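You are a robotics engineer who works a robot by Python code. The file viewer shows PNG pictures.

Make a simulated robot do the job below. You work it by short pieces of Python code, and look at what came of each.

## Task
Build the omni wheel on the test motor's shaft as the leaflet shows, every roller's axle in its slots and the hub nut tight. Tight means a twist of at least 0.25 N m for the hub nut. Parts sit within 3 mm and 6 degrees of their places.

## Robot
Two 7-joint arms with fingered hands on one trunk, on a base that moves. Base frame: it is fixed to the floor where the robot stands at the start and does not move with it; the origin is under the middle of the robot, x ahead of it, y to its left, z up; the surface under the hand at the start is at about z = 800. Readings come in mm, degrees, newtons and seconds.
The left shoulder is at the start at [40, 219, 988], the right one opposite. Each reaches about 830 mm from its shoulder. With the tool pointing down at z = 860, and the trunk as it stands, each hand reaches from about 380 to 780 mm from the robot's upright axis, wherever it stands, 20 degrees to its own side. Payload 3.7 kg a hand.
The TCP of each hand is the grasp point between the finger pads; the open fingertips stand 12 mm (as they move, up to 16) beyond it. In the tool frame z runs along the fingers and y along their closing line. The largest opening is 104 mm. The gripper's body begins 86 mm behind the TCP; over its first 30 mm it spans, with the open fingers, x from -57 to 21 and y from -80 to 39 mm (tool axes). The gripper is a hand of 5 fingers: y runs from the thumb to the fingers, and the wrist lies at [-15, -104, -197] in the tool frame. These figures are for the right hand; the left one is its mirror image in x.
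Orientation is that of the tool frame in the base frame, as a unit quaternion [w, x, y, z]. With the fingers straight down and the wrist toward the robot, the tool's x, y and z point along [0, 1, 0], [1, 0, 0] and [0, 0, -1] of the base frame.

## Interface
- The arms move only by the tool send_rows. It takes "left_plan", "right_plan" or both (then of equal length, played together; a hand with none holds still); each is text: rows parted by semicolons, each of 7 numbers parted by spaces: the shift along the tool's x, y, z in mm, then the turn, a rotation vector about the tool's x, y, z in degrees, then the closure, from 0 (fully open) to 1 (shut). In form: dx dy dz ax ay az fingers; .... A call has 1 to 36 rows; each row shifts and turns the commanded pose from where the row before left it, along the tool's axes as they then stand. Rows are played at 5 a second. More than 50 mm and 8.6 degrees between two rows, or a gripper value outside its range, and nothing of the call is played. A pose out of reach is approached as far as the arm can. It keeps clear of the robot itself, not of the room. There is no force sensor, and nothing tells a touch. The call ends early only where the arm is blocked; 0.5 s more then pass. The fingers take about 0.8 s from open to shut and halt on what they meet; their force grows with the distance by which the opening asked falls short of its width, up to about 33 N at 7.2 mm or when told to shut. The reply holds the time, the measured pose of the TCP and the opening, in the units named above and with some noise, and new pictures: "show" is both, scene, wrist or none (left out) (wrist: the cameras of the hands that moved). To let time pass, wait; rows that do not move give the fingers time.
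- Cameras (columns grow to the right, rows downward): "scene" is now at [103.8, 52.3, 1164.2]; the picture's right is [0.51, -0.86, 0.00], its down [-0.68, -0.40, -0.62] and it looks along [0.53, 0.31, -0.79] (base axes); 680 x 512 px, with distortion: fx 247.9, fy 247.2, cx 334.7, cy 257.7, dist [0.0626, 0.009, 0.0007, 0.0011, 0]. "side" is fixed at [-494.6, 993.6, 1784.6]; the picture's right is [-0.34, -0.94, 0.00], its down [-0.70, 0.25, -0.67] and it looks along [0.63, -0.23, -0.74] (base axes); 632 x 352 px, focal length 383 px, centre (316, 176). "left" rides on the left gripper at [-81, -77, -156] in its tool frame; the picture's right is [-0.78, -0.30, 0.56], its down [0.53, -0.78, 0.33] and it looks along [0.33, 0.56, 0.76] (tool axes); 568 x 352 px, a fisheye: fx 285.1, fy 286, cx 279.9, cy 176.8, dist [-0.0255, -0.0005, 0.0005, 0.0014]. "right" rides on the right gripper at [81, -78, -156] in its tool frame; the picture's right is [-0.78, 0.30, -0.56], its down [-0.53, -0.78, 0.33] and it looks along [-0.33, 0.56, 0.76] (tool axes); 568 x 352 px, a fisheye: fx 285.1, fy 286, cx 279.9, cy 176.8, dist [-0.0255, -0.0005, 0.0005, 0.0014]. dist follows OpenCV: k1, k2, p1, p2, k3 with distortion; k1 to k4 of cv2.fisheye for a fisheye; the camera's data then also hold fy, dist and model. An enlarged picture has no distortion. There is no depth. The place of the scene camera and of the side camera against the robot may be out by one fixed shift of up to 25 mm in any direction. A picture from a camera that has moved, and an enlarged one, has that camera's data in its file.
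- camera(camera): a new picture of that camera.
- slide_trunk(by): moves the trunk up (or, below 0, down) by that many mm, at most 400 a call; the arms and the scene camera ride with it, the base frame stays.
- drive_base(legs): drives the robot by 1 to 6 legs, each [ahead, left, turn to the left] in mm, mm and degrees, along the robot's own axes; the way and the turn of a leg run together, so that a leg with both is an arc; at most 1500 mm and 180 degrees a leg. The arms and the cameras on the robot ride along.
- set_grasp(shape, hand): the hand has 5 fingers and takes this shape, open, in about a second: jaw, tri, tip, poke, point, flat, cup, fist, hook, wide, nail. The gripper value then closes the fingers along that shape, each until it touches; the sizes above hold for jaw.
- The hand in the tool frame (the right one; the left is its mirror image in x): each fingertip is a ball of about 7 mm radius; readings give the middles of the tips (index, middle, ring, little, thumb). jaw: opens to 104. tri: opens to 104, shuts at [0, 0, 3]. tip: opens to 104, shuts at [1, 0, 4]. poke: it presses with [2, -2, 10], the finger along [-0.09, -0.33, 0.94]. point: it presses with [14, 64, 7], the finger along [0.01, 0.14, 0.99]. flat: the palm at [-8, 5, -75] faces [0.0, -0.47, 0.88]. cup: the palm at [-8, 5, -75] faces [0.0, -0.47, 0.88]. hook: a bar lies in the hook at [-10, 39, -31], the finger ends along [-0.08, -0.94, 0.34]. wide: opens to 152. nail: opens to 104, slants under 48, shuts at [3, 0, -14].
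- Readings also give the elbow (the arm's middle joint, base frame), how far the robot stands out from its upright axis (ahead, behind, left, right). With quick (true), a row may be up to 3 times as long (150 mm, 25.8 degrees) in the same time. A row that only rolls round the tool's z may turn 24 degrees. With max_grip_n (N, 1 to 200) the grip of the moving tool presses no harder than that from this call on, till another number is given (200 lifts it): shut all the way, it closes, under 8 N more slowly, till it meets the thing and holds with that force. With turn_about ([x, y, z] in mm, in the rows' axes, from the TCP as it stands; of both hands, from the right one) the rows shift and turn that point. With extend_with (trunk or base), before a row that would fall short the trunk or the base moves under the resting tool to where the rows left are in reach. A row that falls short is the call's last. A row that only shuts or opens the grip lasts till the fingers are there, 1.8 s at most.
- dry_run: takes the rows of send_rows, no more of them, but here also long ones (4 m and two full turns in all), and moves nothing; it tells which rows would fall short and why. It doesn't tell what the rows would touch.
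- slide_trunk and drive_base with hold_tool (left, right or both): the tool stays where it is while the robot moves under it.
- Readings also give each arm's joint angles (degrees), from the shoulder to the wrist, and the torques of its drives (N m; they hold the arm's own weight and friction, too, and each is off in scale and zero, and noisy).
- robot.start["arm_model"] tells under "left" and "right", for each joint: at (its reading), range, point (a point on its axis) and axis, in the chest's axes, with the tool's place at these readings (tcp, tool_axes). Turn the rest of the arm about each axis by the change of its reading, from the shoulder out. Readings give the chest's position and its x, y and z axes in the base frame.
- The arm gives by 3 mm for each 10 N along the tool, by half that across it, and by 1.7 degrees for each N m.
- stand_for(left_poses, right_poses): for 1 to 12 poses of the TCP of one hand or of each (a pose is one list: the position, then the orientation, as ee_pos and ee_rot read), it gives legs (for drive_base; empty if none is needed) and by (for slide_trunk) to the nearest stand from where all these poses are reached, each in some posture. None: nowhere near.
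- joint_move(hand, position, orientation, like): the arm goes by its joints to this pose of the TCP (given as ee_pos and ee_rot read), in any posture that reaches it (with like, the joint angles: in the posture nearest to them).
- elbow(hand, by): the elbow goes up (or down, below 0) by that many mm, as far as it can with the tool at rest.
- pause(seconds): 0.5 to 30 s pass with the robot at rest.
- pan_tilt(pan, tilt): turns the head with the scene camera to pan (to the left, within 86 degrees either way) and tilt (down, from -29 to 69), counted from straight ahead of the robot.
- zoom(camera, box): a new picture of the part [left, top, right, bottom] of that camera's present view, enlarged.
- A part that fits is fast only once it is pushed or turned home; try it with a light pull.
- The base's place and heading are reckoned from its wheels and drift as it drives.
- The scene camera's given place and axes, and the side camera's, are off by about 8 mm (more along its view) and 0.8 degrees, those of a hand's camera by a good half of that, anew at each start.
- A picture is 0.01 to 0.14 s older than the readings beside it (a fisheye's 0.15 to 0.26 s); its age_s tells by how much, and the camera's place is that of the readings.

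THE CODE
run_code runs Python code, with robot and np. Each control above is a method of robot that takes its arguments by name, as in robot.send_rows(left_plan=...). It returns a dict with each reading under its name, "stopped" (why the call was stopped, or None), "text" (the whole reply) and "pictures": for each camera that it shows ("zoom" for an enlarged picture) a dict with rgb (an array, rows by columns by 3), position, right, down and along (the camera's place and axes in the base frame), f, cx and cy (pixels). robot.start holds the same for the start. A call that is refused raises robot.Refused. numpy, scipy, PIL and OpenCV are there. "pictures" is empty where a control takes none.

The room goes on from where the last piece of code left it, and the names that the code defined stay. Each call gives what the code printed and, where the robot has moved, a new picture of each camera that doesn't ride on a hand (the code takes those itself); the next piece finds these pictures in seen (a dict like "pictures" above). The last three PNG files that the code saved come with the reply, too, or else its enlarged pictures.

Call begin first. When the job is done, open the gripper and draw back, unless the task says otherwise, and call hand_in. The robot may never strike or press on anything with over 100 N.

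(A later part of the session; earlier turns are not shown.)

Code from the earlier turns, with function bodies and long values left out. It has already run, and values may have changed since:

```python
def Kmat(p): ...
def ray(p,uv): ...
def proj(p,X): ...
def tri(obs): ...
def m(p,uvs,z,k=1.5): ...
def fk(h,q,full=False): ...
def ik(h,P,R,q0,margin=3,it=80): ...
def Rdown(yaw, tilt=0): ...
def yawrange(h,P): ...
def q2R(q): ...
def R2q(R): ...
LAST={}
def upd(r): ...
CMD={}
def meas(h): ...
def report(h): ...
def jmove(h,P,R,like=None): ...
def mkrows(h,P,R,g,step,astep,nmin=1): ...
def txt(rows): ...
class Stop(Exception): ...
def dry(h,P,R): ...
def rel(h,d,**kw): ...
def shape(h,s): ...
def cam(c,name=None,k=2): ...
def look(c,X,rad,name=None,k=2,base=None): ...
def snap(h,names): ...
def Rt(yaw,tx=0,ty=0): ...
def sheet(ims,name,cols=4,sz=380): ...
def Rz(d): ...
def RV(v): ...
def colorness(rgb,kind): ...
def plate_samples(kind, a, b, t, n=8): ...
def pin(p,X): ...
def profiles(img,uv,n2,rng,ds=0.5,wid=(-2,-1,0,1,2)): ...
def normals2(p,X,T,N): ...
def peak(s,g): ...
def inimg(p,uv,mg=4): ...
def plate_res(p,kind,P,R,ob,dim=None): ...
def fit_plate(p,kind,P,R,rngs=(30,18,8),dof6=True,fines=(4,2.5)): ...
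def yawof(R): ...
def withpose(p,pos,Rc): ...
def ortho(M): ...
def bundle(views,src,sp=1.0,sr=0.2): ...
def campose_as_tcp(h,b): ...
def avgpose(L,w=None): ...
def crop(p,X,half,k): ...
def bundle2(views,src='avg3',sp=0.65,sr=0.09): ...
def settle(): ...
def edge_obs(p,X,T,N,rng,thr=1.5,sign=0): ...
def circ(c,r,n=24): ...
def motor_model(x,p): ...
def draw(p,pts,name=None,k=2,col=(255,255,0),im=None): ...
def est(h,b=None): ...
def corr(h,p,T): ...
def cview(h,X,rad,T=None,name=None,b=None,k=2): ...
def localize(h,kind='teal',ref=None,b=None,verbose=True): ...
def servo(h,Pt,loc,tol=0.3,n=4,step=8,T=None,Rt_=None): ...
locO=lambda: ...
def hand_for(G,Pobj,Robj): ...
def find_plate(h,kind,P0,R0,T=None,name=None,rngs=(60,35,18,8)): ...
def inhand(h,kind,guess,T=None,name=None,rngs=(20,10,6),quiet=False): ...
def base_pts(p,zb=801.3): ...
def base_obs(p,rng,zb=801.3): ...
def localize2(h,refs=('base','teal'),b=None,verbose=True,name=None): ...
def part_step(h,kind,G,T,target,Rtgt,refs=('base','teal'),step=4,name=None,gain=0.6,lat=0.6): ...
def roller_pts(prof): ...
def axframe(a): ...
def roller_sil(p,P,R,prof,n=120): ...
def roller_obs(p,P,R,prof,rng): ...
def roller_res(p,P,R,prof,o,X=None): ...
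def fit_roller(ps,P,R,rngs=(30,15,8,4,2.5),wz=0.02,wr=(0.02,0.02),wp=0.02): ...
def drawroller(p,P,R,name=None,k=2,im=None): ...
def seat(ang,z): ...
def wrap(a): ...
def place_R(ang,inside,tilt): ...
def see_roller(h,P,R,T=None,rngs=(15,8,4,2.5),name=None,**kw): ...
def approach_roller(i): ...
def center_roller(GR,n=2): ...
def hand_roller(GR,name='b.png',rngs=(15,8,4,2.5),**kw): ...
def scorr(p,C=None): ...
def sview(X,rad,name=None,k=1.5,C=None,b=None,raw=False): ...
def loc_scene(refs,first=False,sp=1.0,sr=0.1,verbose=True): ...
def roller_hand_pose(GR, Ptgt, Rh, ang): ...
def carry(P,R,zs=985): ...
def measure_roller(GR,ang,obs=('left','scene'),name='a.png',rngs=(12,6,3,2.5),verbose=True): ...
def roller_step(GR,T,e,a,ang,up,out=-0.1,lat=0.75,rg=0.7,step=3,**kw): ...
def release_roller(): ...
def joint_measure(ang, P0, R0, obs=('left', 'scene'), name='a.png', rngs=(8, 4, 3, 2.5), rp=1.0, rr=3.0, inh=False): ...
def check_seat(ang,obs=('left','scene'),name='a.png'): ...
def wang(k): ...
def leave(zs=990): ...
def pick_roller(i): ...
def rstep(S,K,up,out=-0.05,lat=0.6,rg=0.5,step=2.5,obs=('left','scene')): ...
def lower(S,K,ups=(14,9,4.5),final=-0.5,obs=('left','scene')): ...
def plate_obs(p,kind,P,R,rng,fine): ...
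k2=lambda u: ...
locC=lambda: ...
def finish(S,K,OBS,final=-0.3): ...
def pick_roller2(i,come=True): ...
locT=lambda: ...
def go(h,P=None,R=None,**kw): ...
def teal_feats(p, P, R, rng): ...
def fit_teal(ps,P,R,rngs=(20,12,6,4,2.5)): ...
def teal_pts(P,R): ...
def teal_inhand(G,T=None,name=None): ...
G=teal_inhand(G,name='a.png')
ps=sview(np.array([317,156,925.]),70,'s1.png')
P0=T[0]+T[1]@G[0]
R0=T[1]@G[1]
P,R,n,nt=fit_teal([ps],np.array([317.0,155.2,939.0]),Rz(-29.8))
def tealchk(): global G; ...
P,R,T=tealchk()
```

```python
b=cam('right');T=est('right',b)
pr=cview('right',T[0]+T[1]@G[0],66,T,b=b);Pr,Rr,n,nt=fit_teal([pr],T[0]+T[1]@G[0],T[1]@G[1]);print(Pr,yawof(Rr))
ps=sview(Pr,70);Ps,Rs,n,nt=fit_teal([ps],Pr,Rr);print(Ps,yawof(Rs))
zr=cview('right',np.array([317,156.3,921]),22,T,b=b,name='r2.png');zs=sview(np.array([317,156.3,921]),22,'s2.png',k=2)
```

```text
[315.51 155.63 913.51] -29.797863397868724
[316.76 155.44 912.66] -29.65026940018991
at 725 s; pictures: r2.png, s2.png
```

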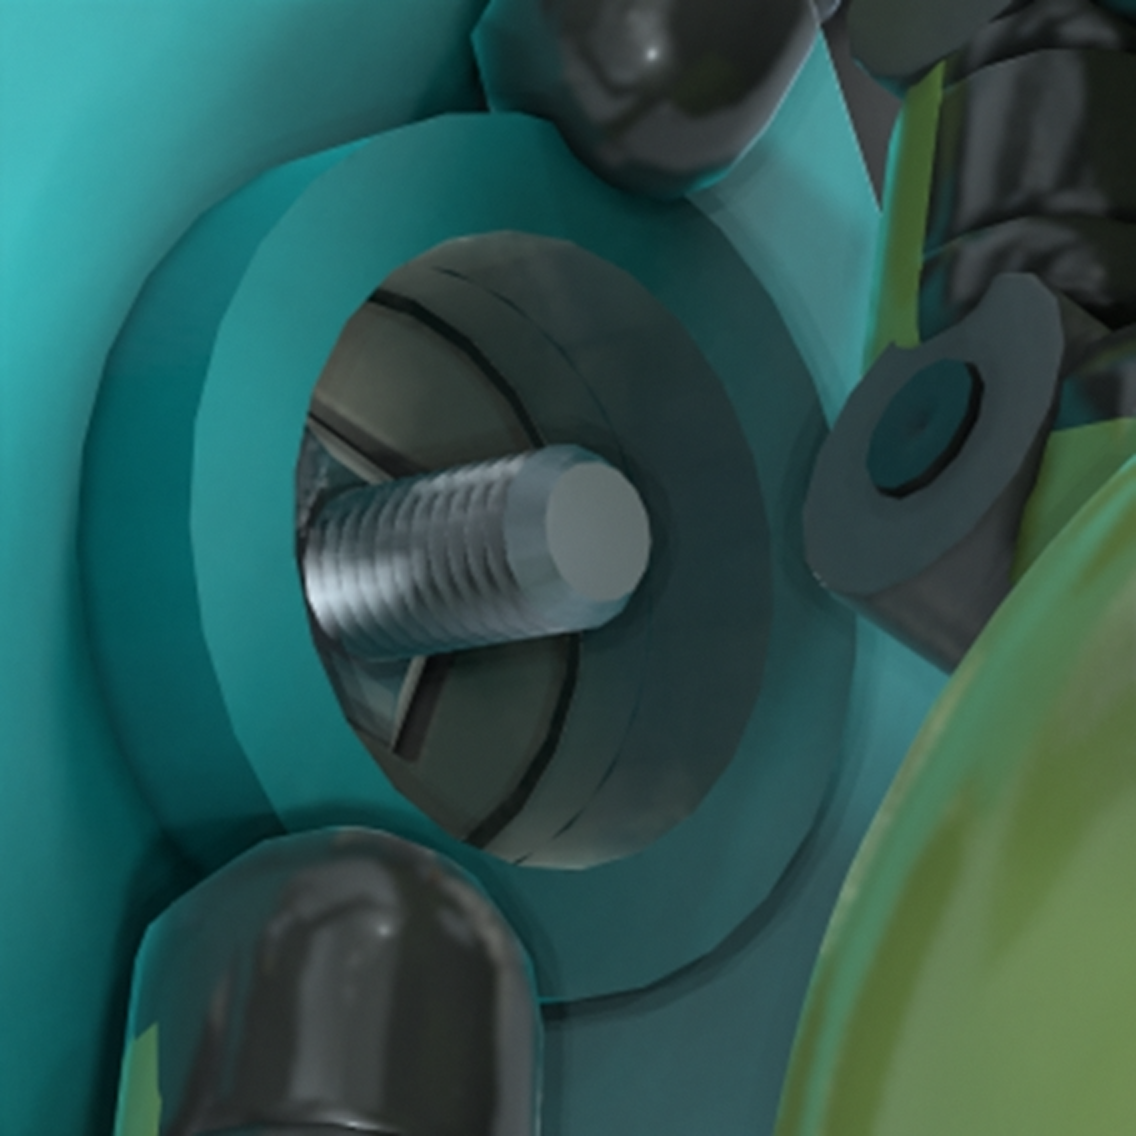

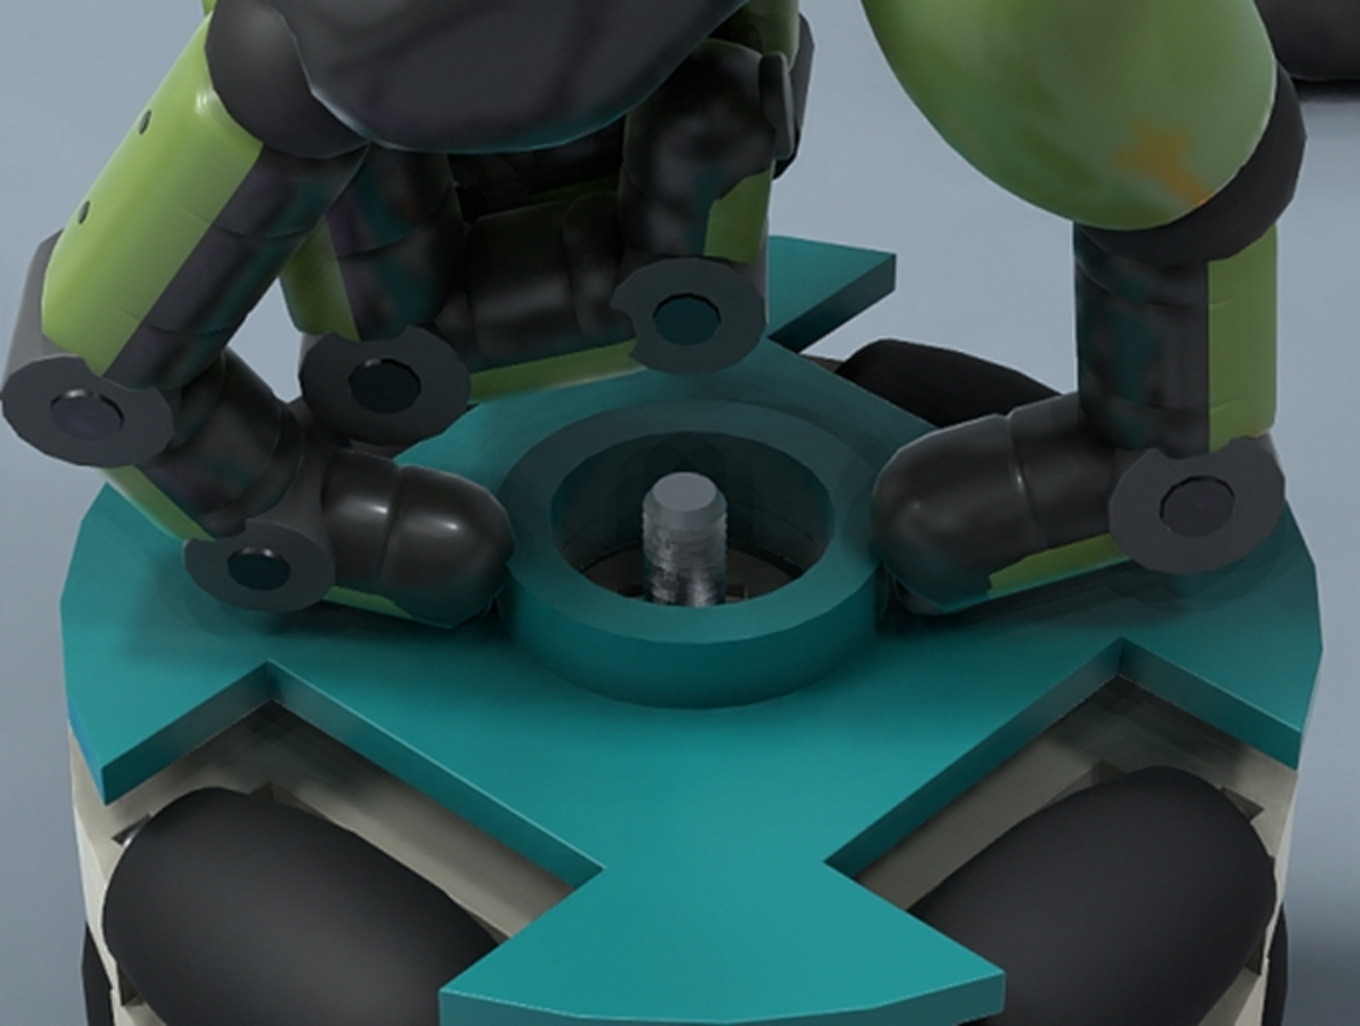

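```python
def tri_rays(rs):
    A=np.zeros((3,3));b=np.zeros(3)
    for o,d in rs:
        M=np.eye(3)-np.outer(d,d);A+=M;b+=M@o
    X=np.linalg.solve(A,b);return X,[np.linalg.norm(np.cross(d,X-o)) for o,d in rs]
def uvk(u,k=2): return (np.array(u,float)+0.5)/k-0.5
rs=[(Rr.T@(zr['position']-Pr),Rr.T@ray(zr,uvk((598,531)))[0]),(Rs.T@(zs['position']-Ps),Rs.T@ray(zs,uvk((684,492)))[0])]
X,res=tri_rays(rs);print('stud top rel teal (world axes)',Rs@X,res)
print(m(zs,[(684,492)],923.6,2),m(zr,[(598,531)],923.6,2))
print(meas('right')[0],CMD['right'][0])
```

```text
stud top rel teal (world axes) [ 0.66  0.8  10.53] [np.float64(0.0649151201393084), np.float64(0.06491512013930169)]
[316.82 156.07 923.6 ] [316.54 156.83 923.6 ]
[314.9 154.8 908.9] [316.93 156.64 909.64]
at 725 s; pictures: none, as the robot has not moved
```

```python
go('right',CMD['right'][0]+np.array([1.1,0.9,-0.3]),Rz(-0.4)@CMD['right'][1],step=2,quiet=True);settle()
def studviews():
    global Pr,Rr,Ps,Rs,zr,zs,G
    b=cam('right');T=est('right',b)
    pr=cview('right',T[0]+T[1]@G[0],66,T,b=b);Pr,Rr,n,nt=fit_teal([pr],T[0]+T[1]@G[0],T[1]@G[1]);G=(T[1].T@(Pr-T[0]),T[1].T@Rr);print('R',Pr,yawof(Rr),np.degrees(Rr[:2,2]),'G',G[0],n,nt)
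    ps=sview(Pr,70);Ps,Rs,n,nt=fit_teal([ps],Pr,Rr);print('S',Ps,yawof(Rs),np.degrees(Rs[:2,2]),n,nt)
    zr=cview('right',np.array([317,156.3,921]),22,T,b=b,name='r2.png');zs=sview(np.array([317,156.3,921]),22,'s2.png',k=2)
    print(meas('right')[0],CMD['right'][0])
studviews()
```

```text
R [317.64 156.68 913.67] -30.20987112948292 [0.62 0.25] G [-0.25 -0.04 -4.69] 98 101
S [318.25 156.65 912.18] -30.044857981461817 [ 0.35 -0.02] 120 125
[318.8 156.5 908.9] [318.03 157.54 909.34]
at 727 s; pictures: scene, side, r2.png, s2.png
```

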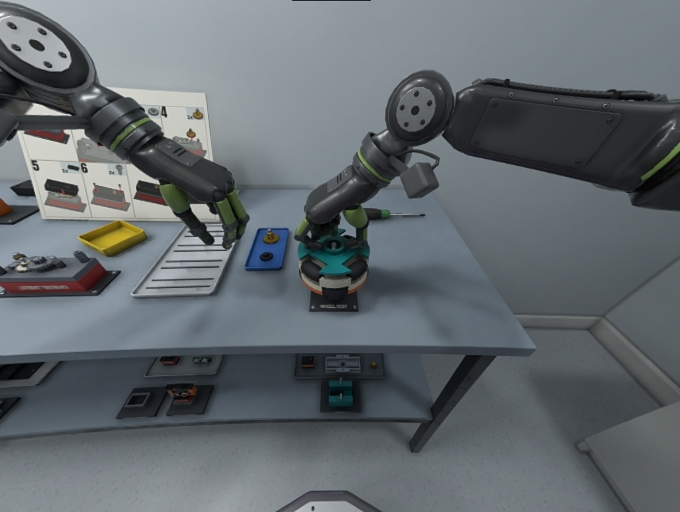

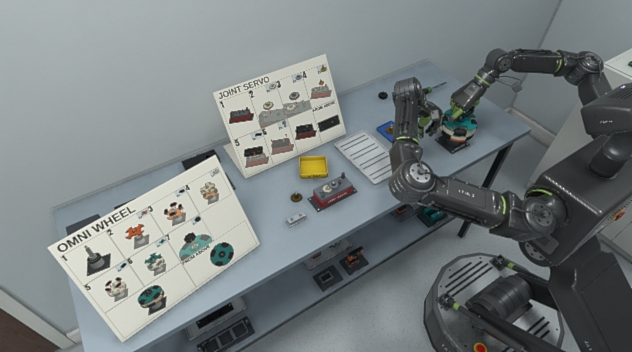

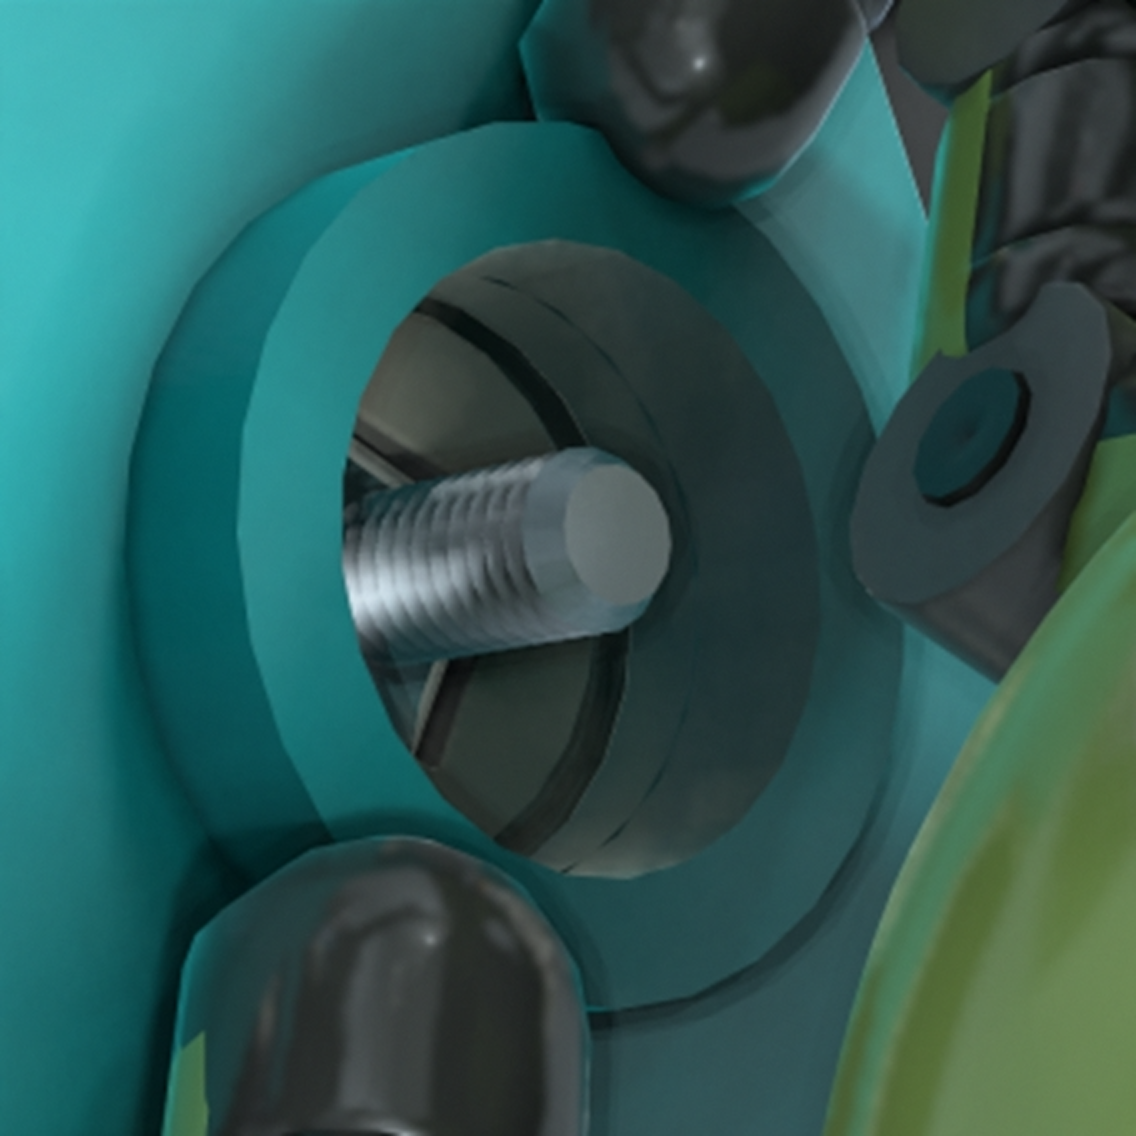

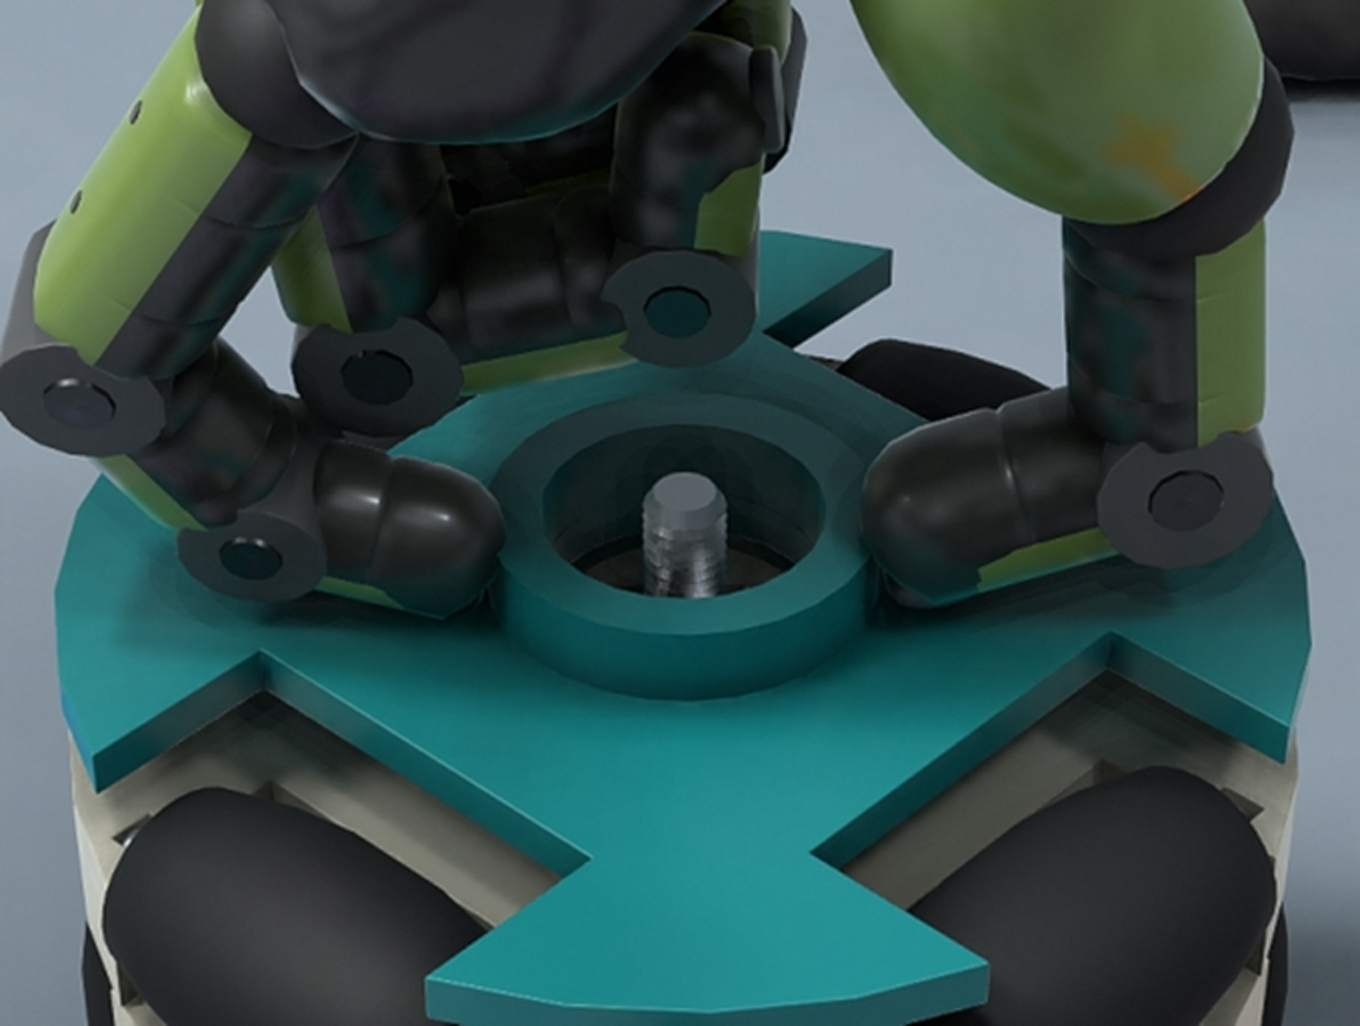

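```python
def studrel(ur,us):
    rs=[(Rr.T@(zr['position']-Pr),Rr.T@ray(zr,uvk(ur))[0]),(Rs.T@(zs['position']-Ps),Rs.T@ray(zs,uvk(us))[0])]
    X,res=tri_rays(rs);print('stud top rel teal',Rs@X,res);return Rs@X
studrel((617,535),(685,492))
```

```text
stud top rel teal [-0.94 -0.53 11.11] [np.float64(0.05914783469064983), np.float64(0.05914783469066841)]
at 727 s; pictures: none, as the robot has not moved
```

```python
go('right',np.array([317.6,157.25,CMD['right'][0][2]-0.7]),step=2,quiet=True)
go('right',np.array([317.6,157.25,CMD['right'][0][2]-2.5]),step=1,quiet=True);settle()
studviews()
```

```text
R [317.72 156.11 910.15] -30.286747987534405 [2.38 0.73] G [-0.19  0.08 -4.46] 100 106
S [318.11 155.91 909.12] -30.27743250776388 [1.78 0.65] 123 124
[317.7 155.3 905.6] [317.6  157.25 906.14]
at 728 s; pictures: scene, side, r2.png, s2.png
```

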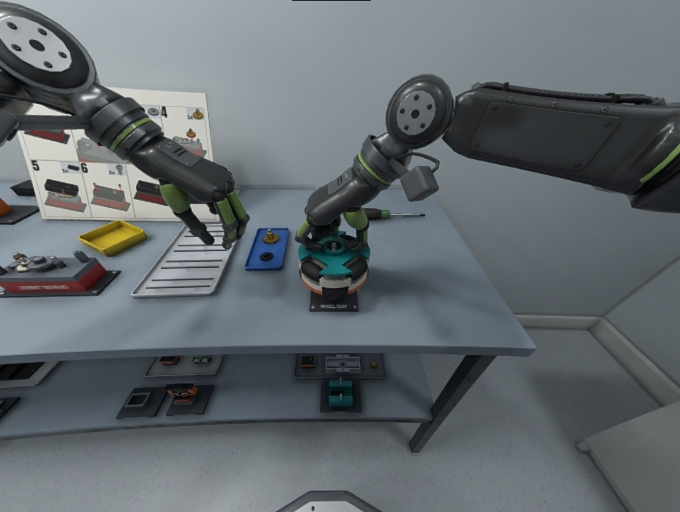

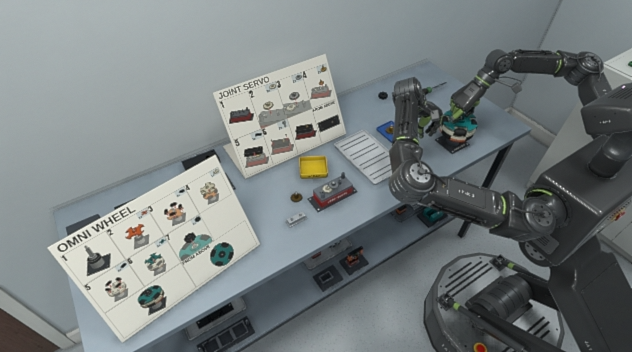

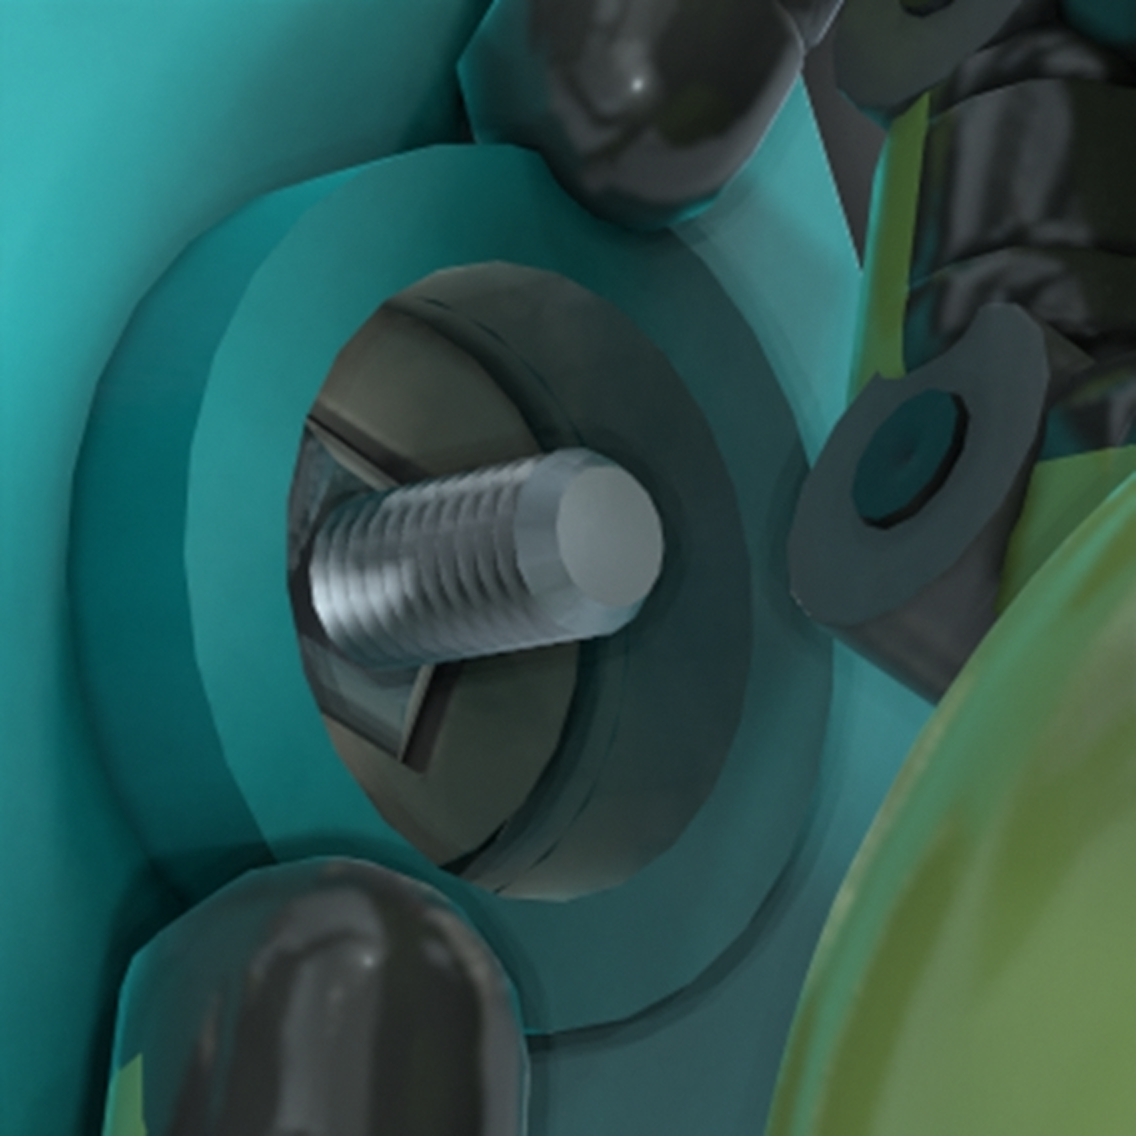

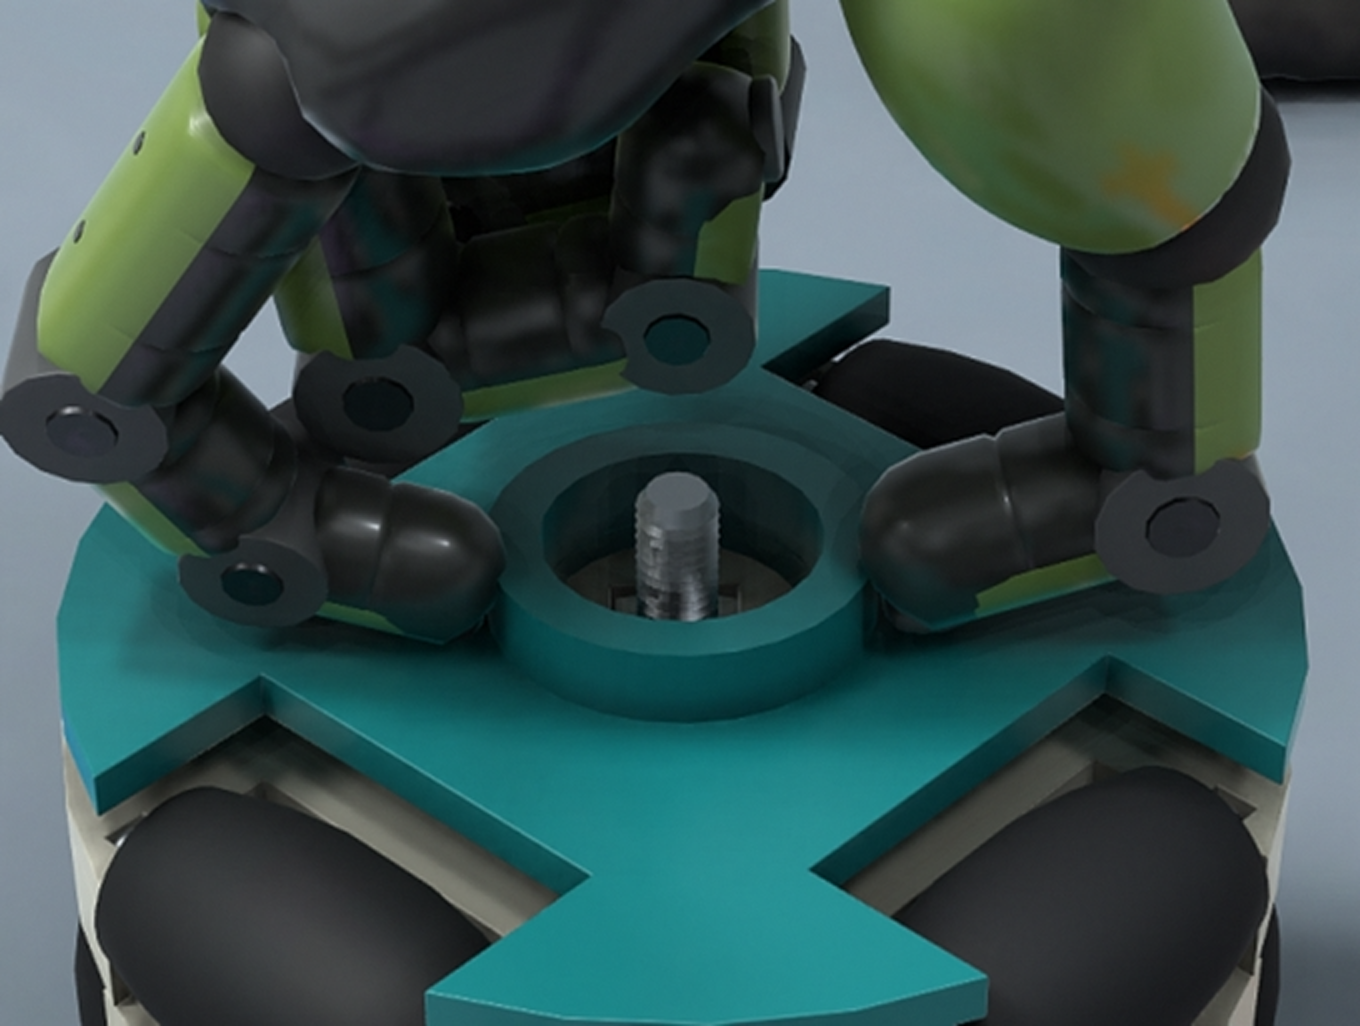

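```python
studrel((609,537),(678,492))
go('right',CMD['right'][0]+np.array([-1.0,0.25,0.2]),step=0.5,quiet=True);settle()
studviews()
```

```text
stud top rel teal [-0.79  0.21 14.1 ] [np.float64(0.062019672798334854), np.float64(0.06201967279831492)]
R [316.32 156.86 910.49] -30.247676380329327 [1.67 0.61] G [-0.22  0.04 -4.52] 105 110
S [317.18 156.28 909.84] -30.23124910336999 [1.2 0.5] 121 122
[315.9 156.7 904.9] [316.6  157.5  906.34]
at 730 s; pictures: scene, side, r2.png, s2.png
```

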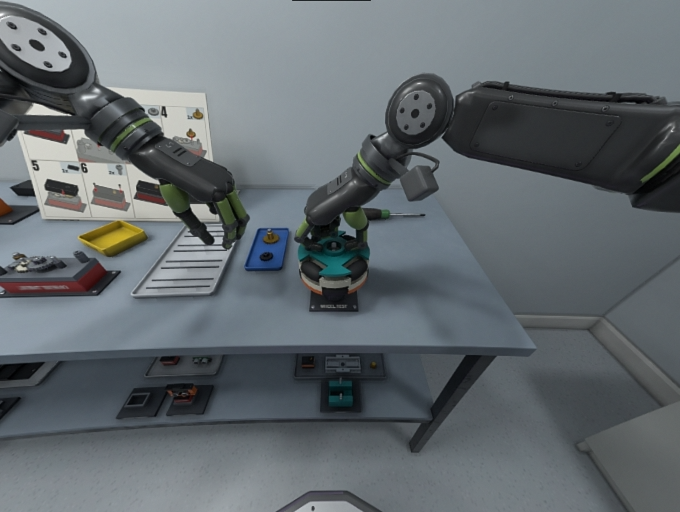

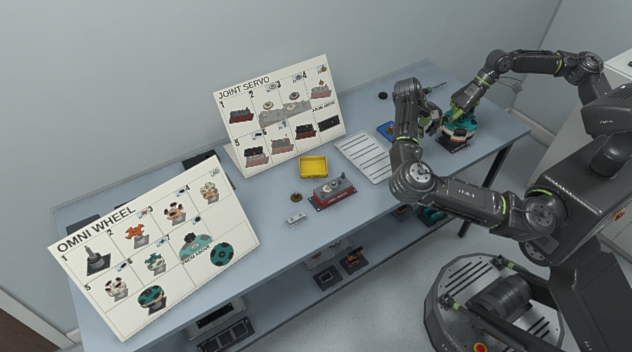

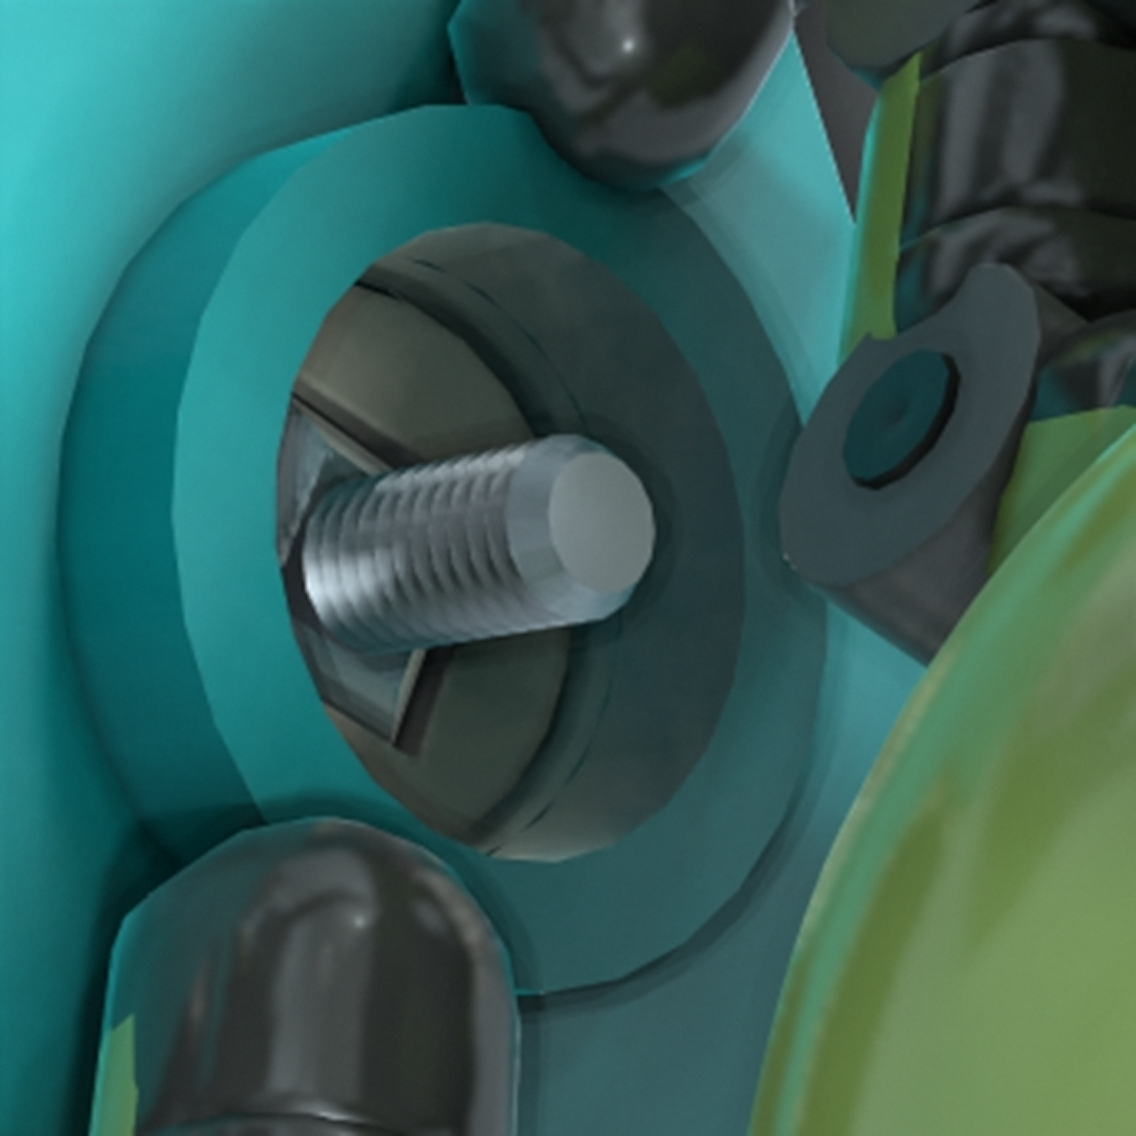

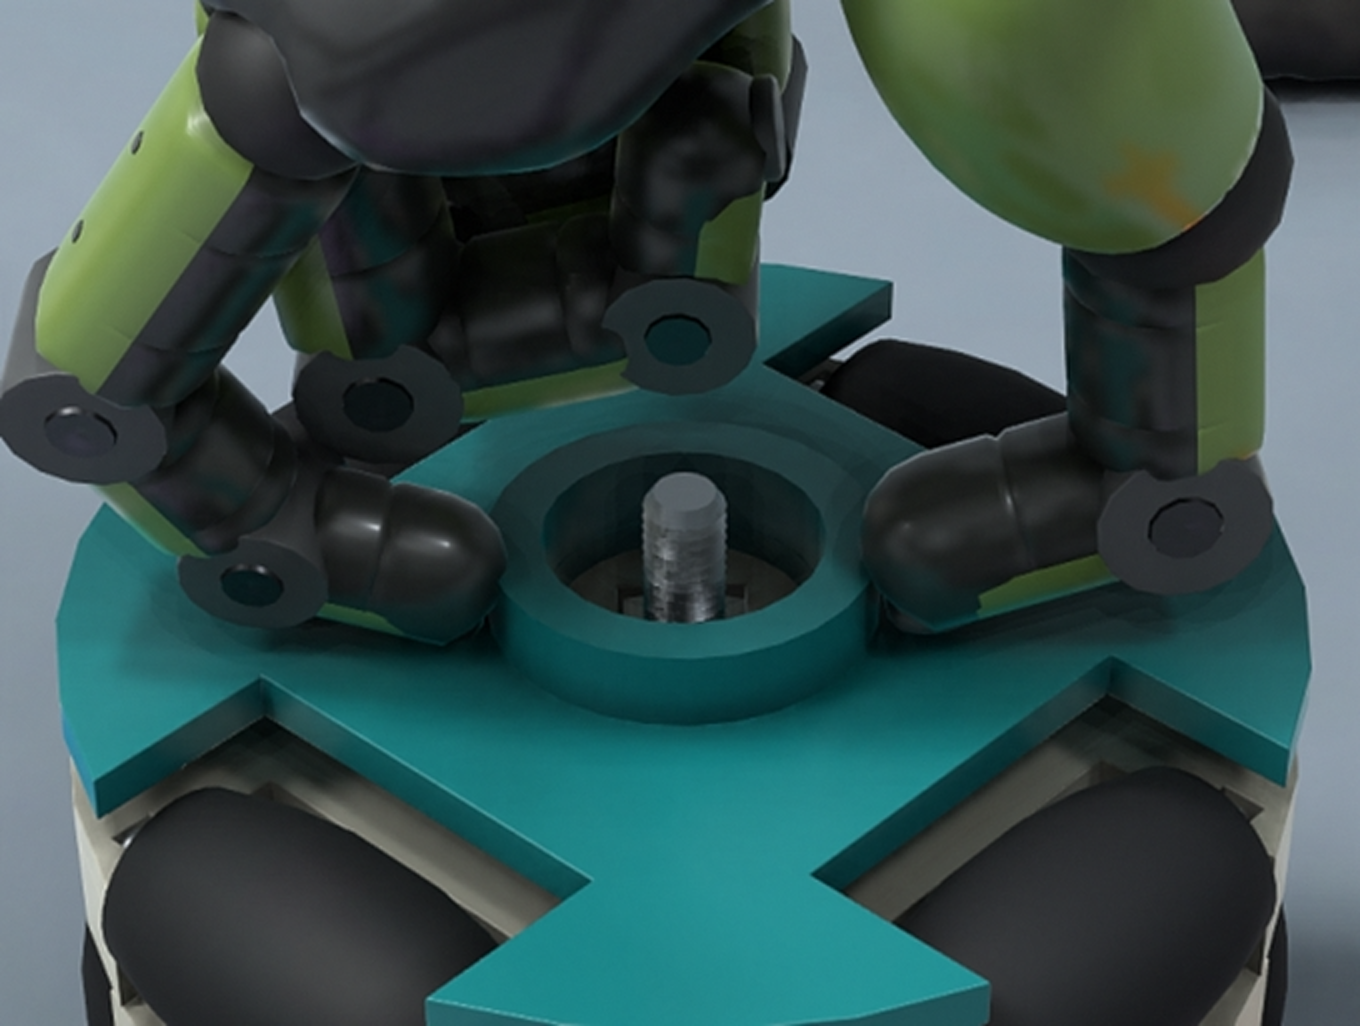

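```python
studrel((601,522),(685,492))
go('right',CMD['right'][0]+np.array([0.0,0.0,-3]),step=1,quiet=True);settle()
studviews()
```

```text
stud top rel teal [ 0.19 -0.14 13.42] [np.float64(0.07502231000529674), np.float64(0.07502231000530754)]
R [316.9  156.83 907.96] -30.169980702877773 [1.78 0.58] G [-0.23  0.07 -4.44] 92 99
S [317.6  156.37 906.5 ] -30.208730068924197 [1.29 0.54] 116 117
[317.2 156.6 903. ] [316.6  157.5  903.34]
at 731 s; pictures: scene, side, r2.png, s2.png
```

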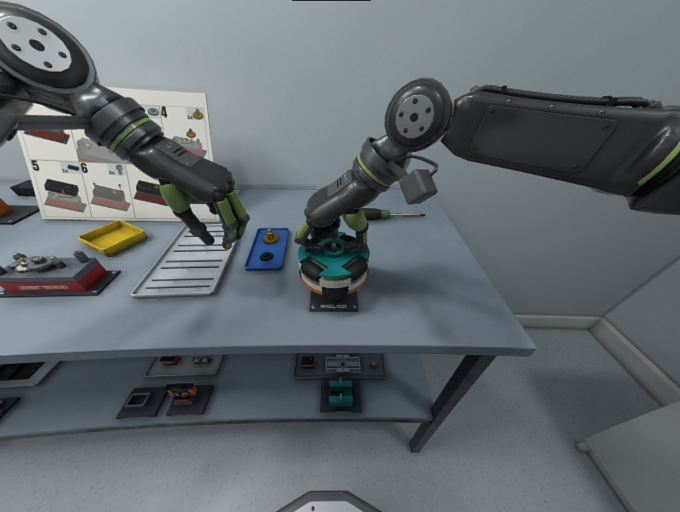

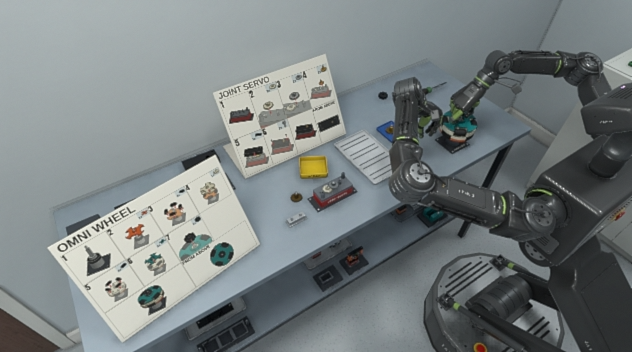

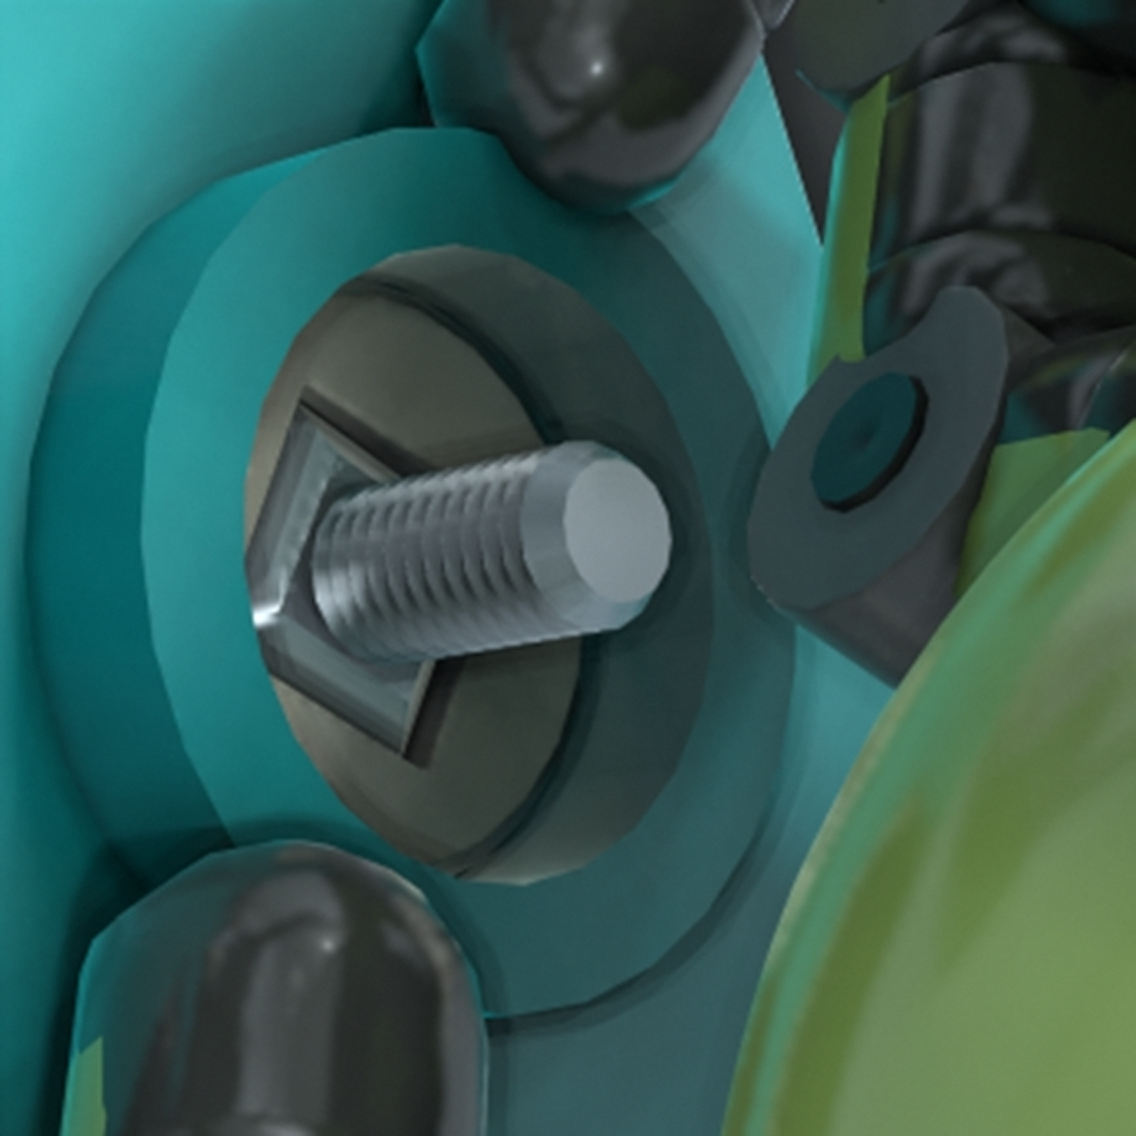

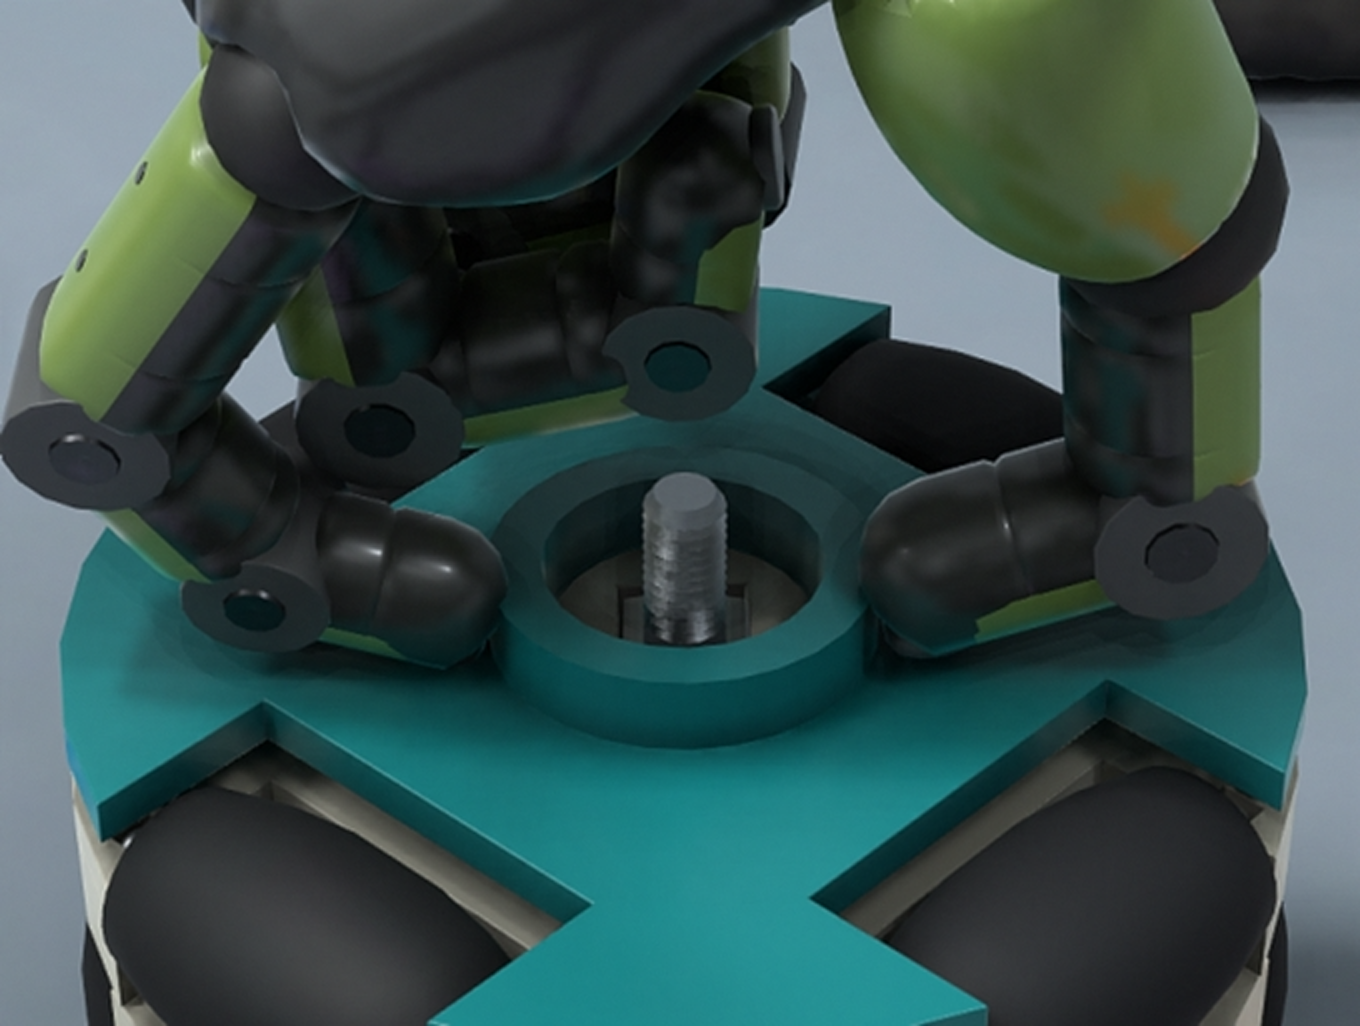

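```python
go('right',CMD['right'][0]+np.array([0.0,0.0,-5.8]),step=1,quiet=True);settle()
studviews()
pl=cview('left',np.array([317,156,900.]),75,name='l1.png')
```

```text
R [316.14 156.55 902.91] -29.995979319185935 [ 0.31 -0.22] G [-0.51  0.21 -4.49] 84 91
S [317.03 155.82 901.77] -30.1219826982588 [-0.24  0.01] 85 93
[315.6 155.9 898.4] [316.6  157.5  897.54]
at 733 s; pictures: scene, side, r2.png, s2.png, l1.png
```

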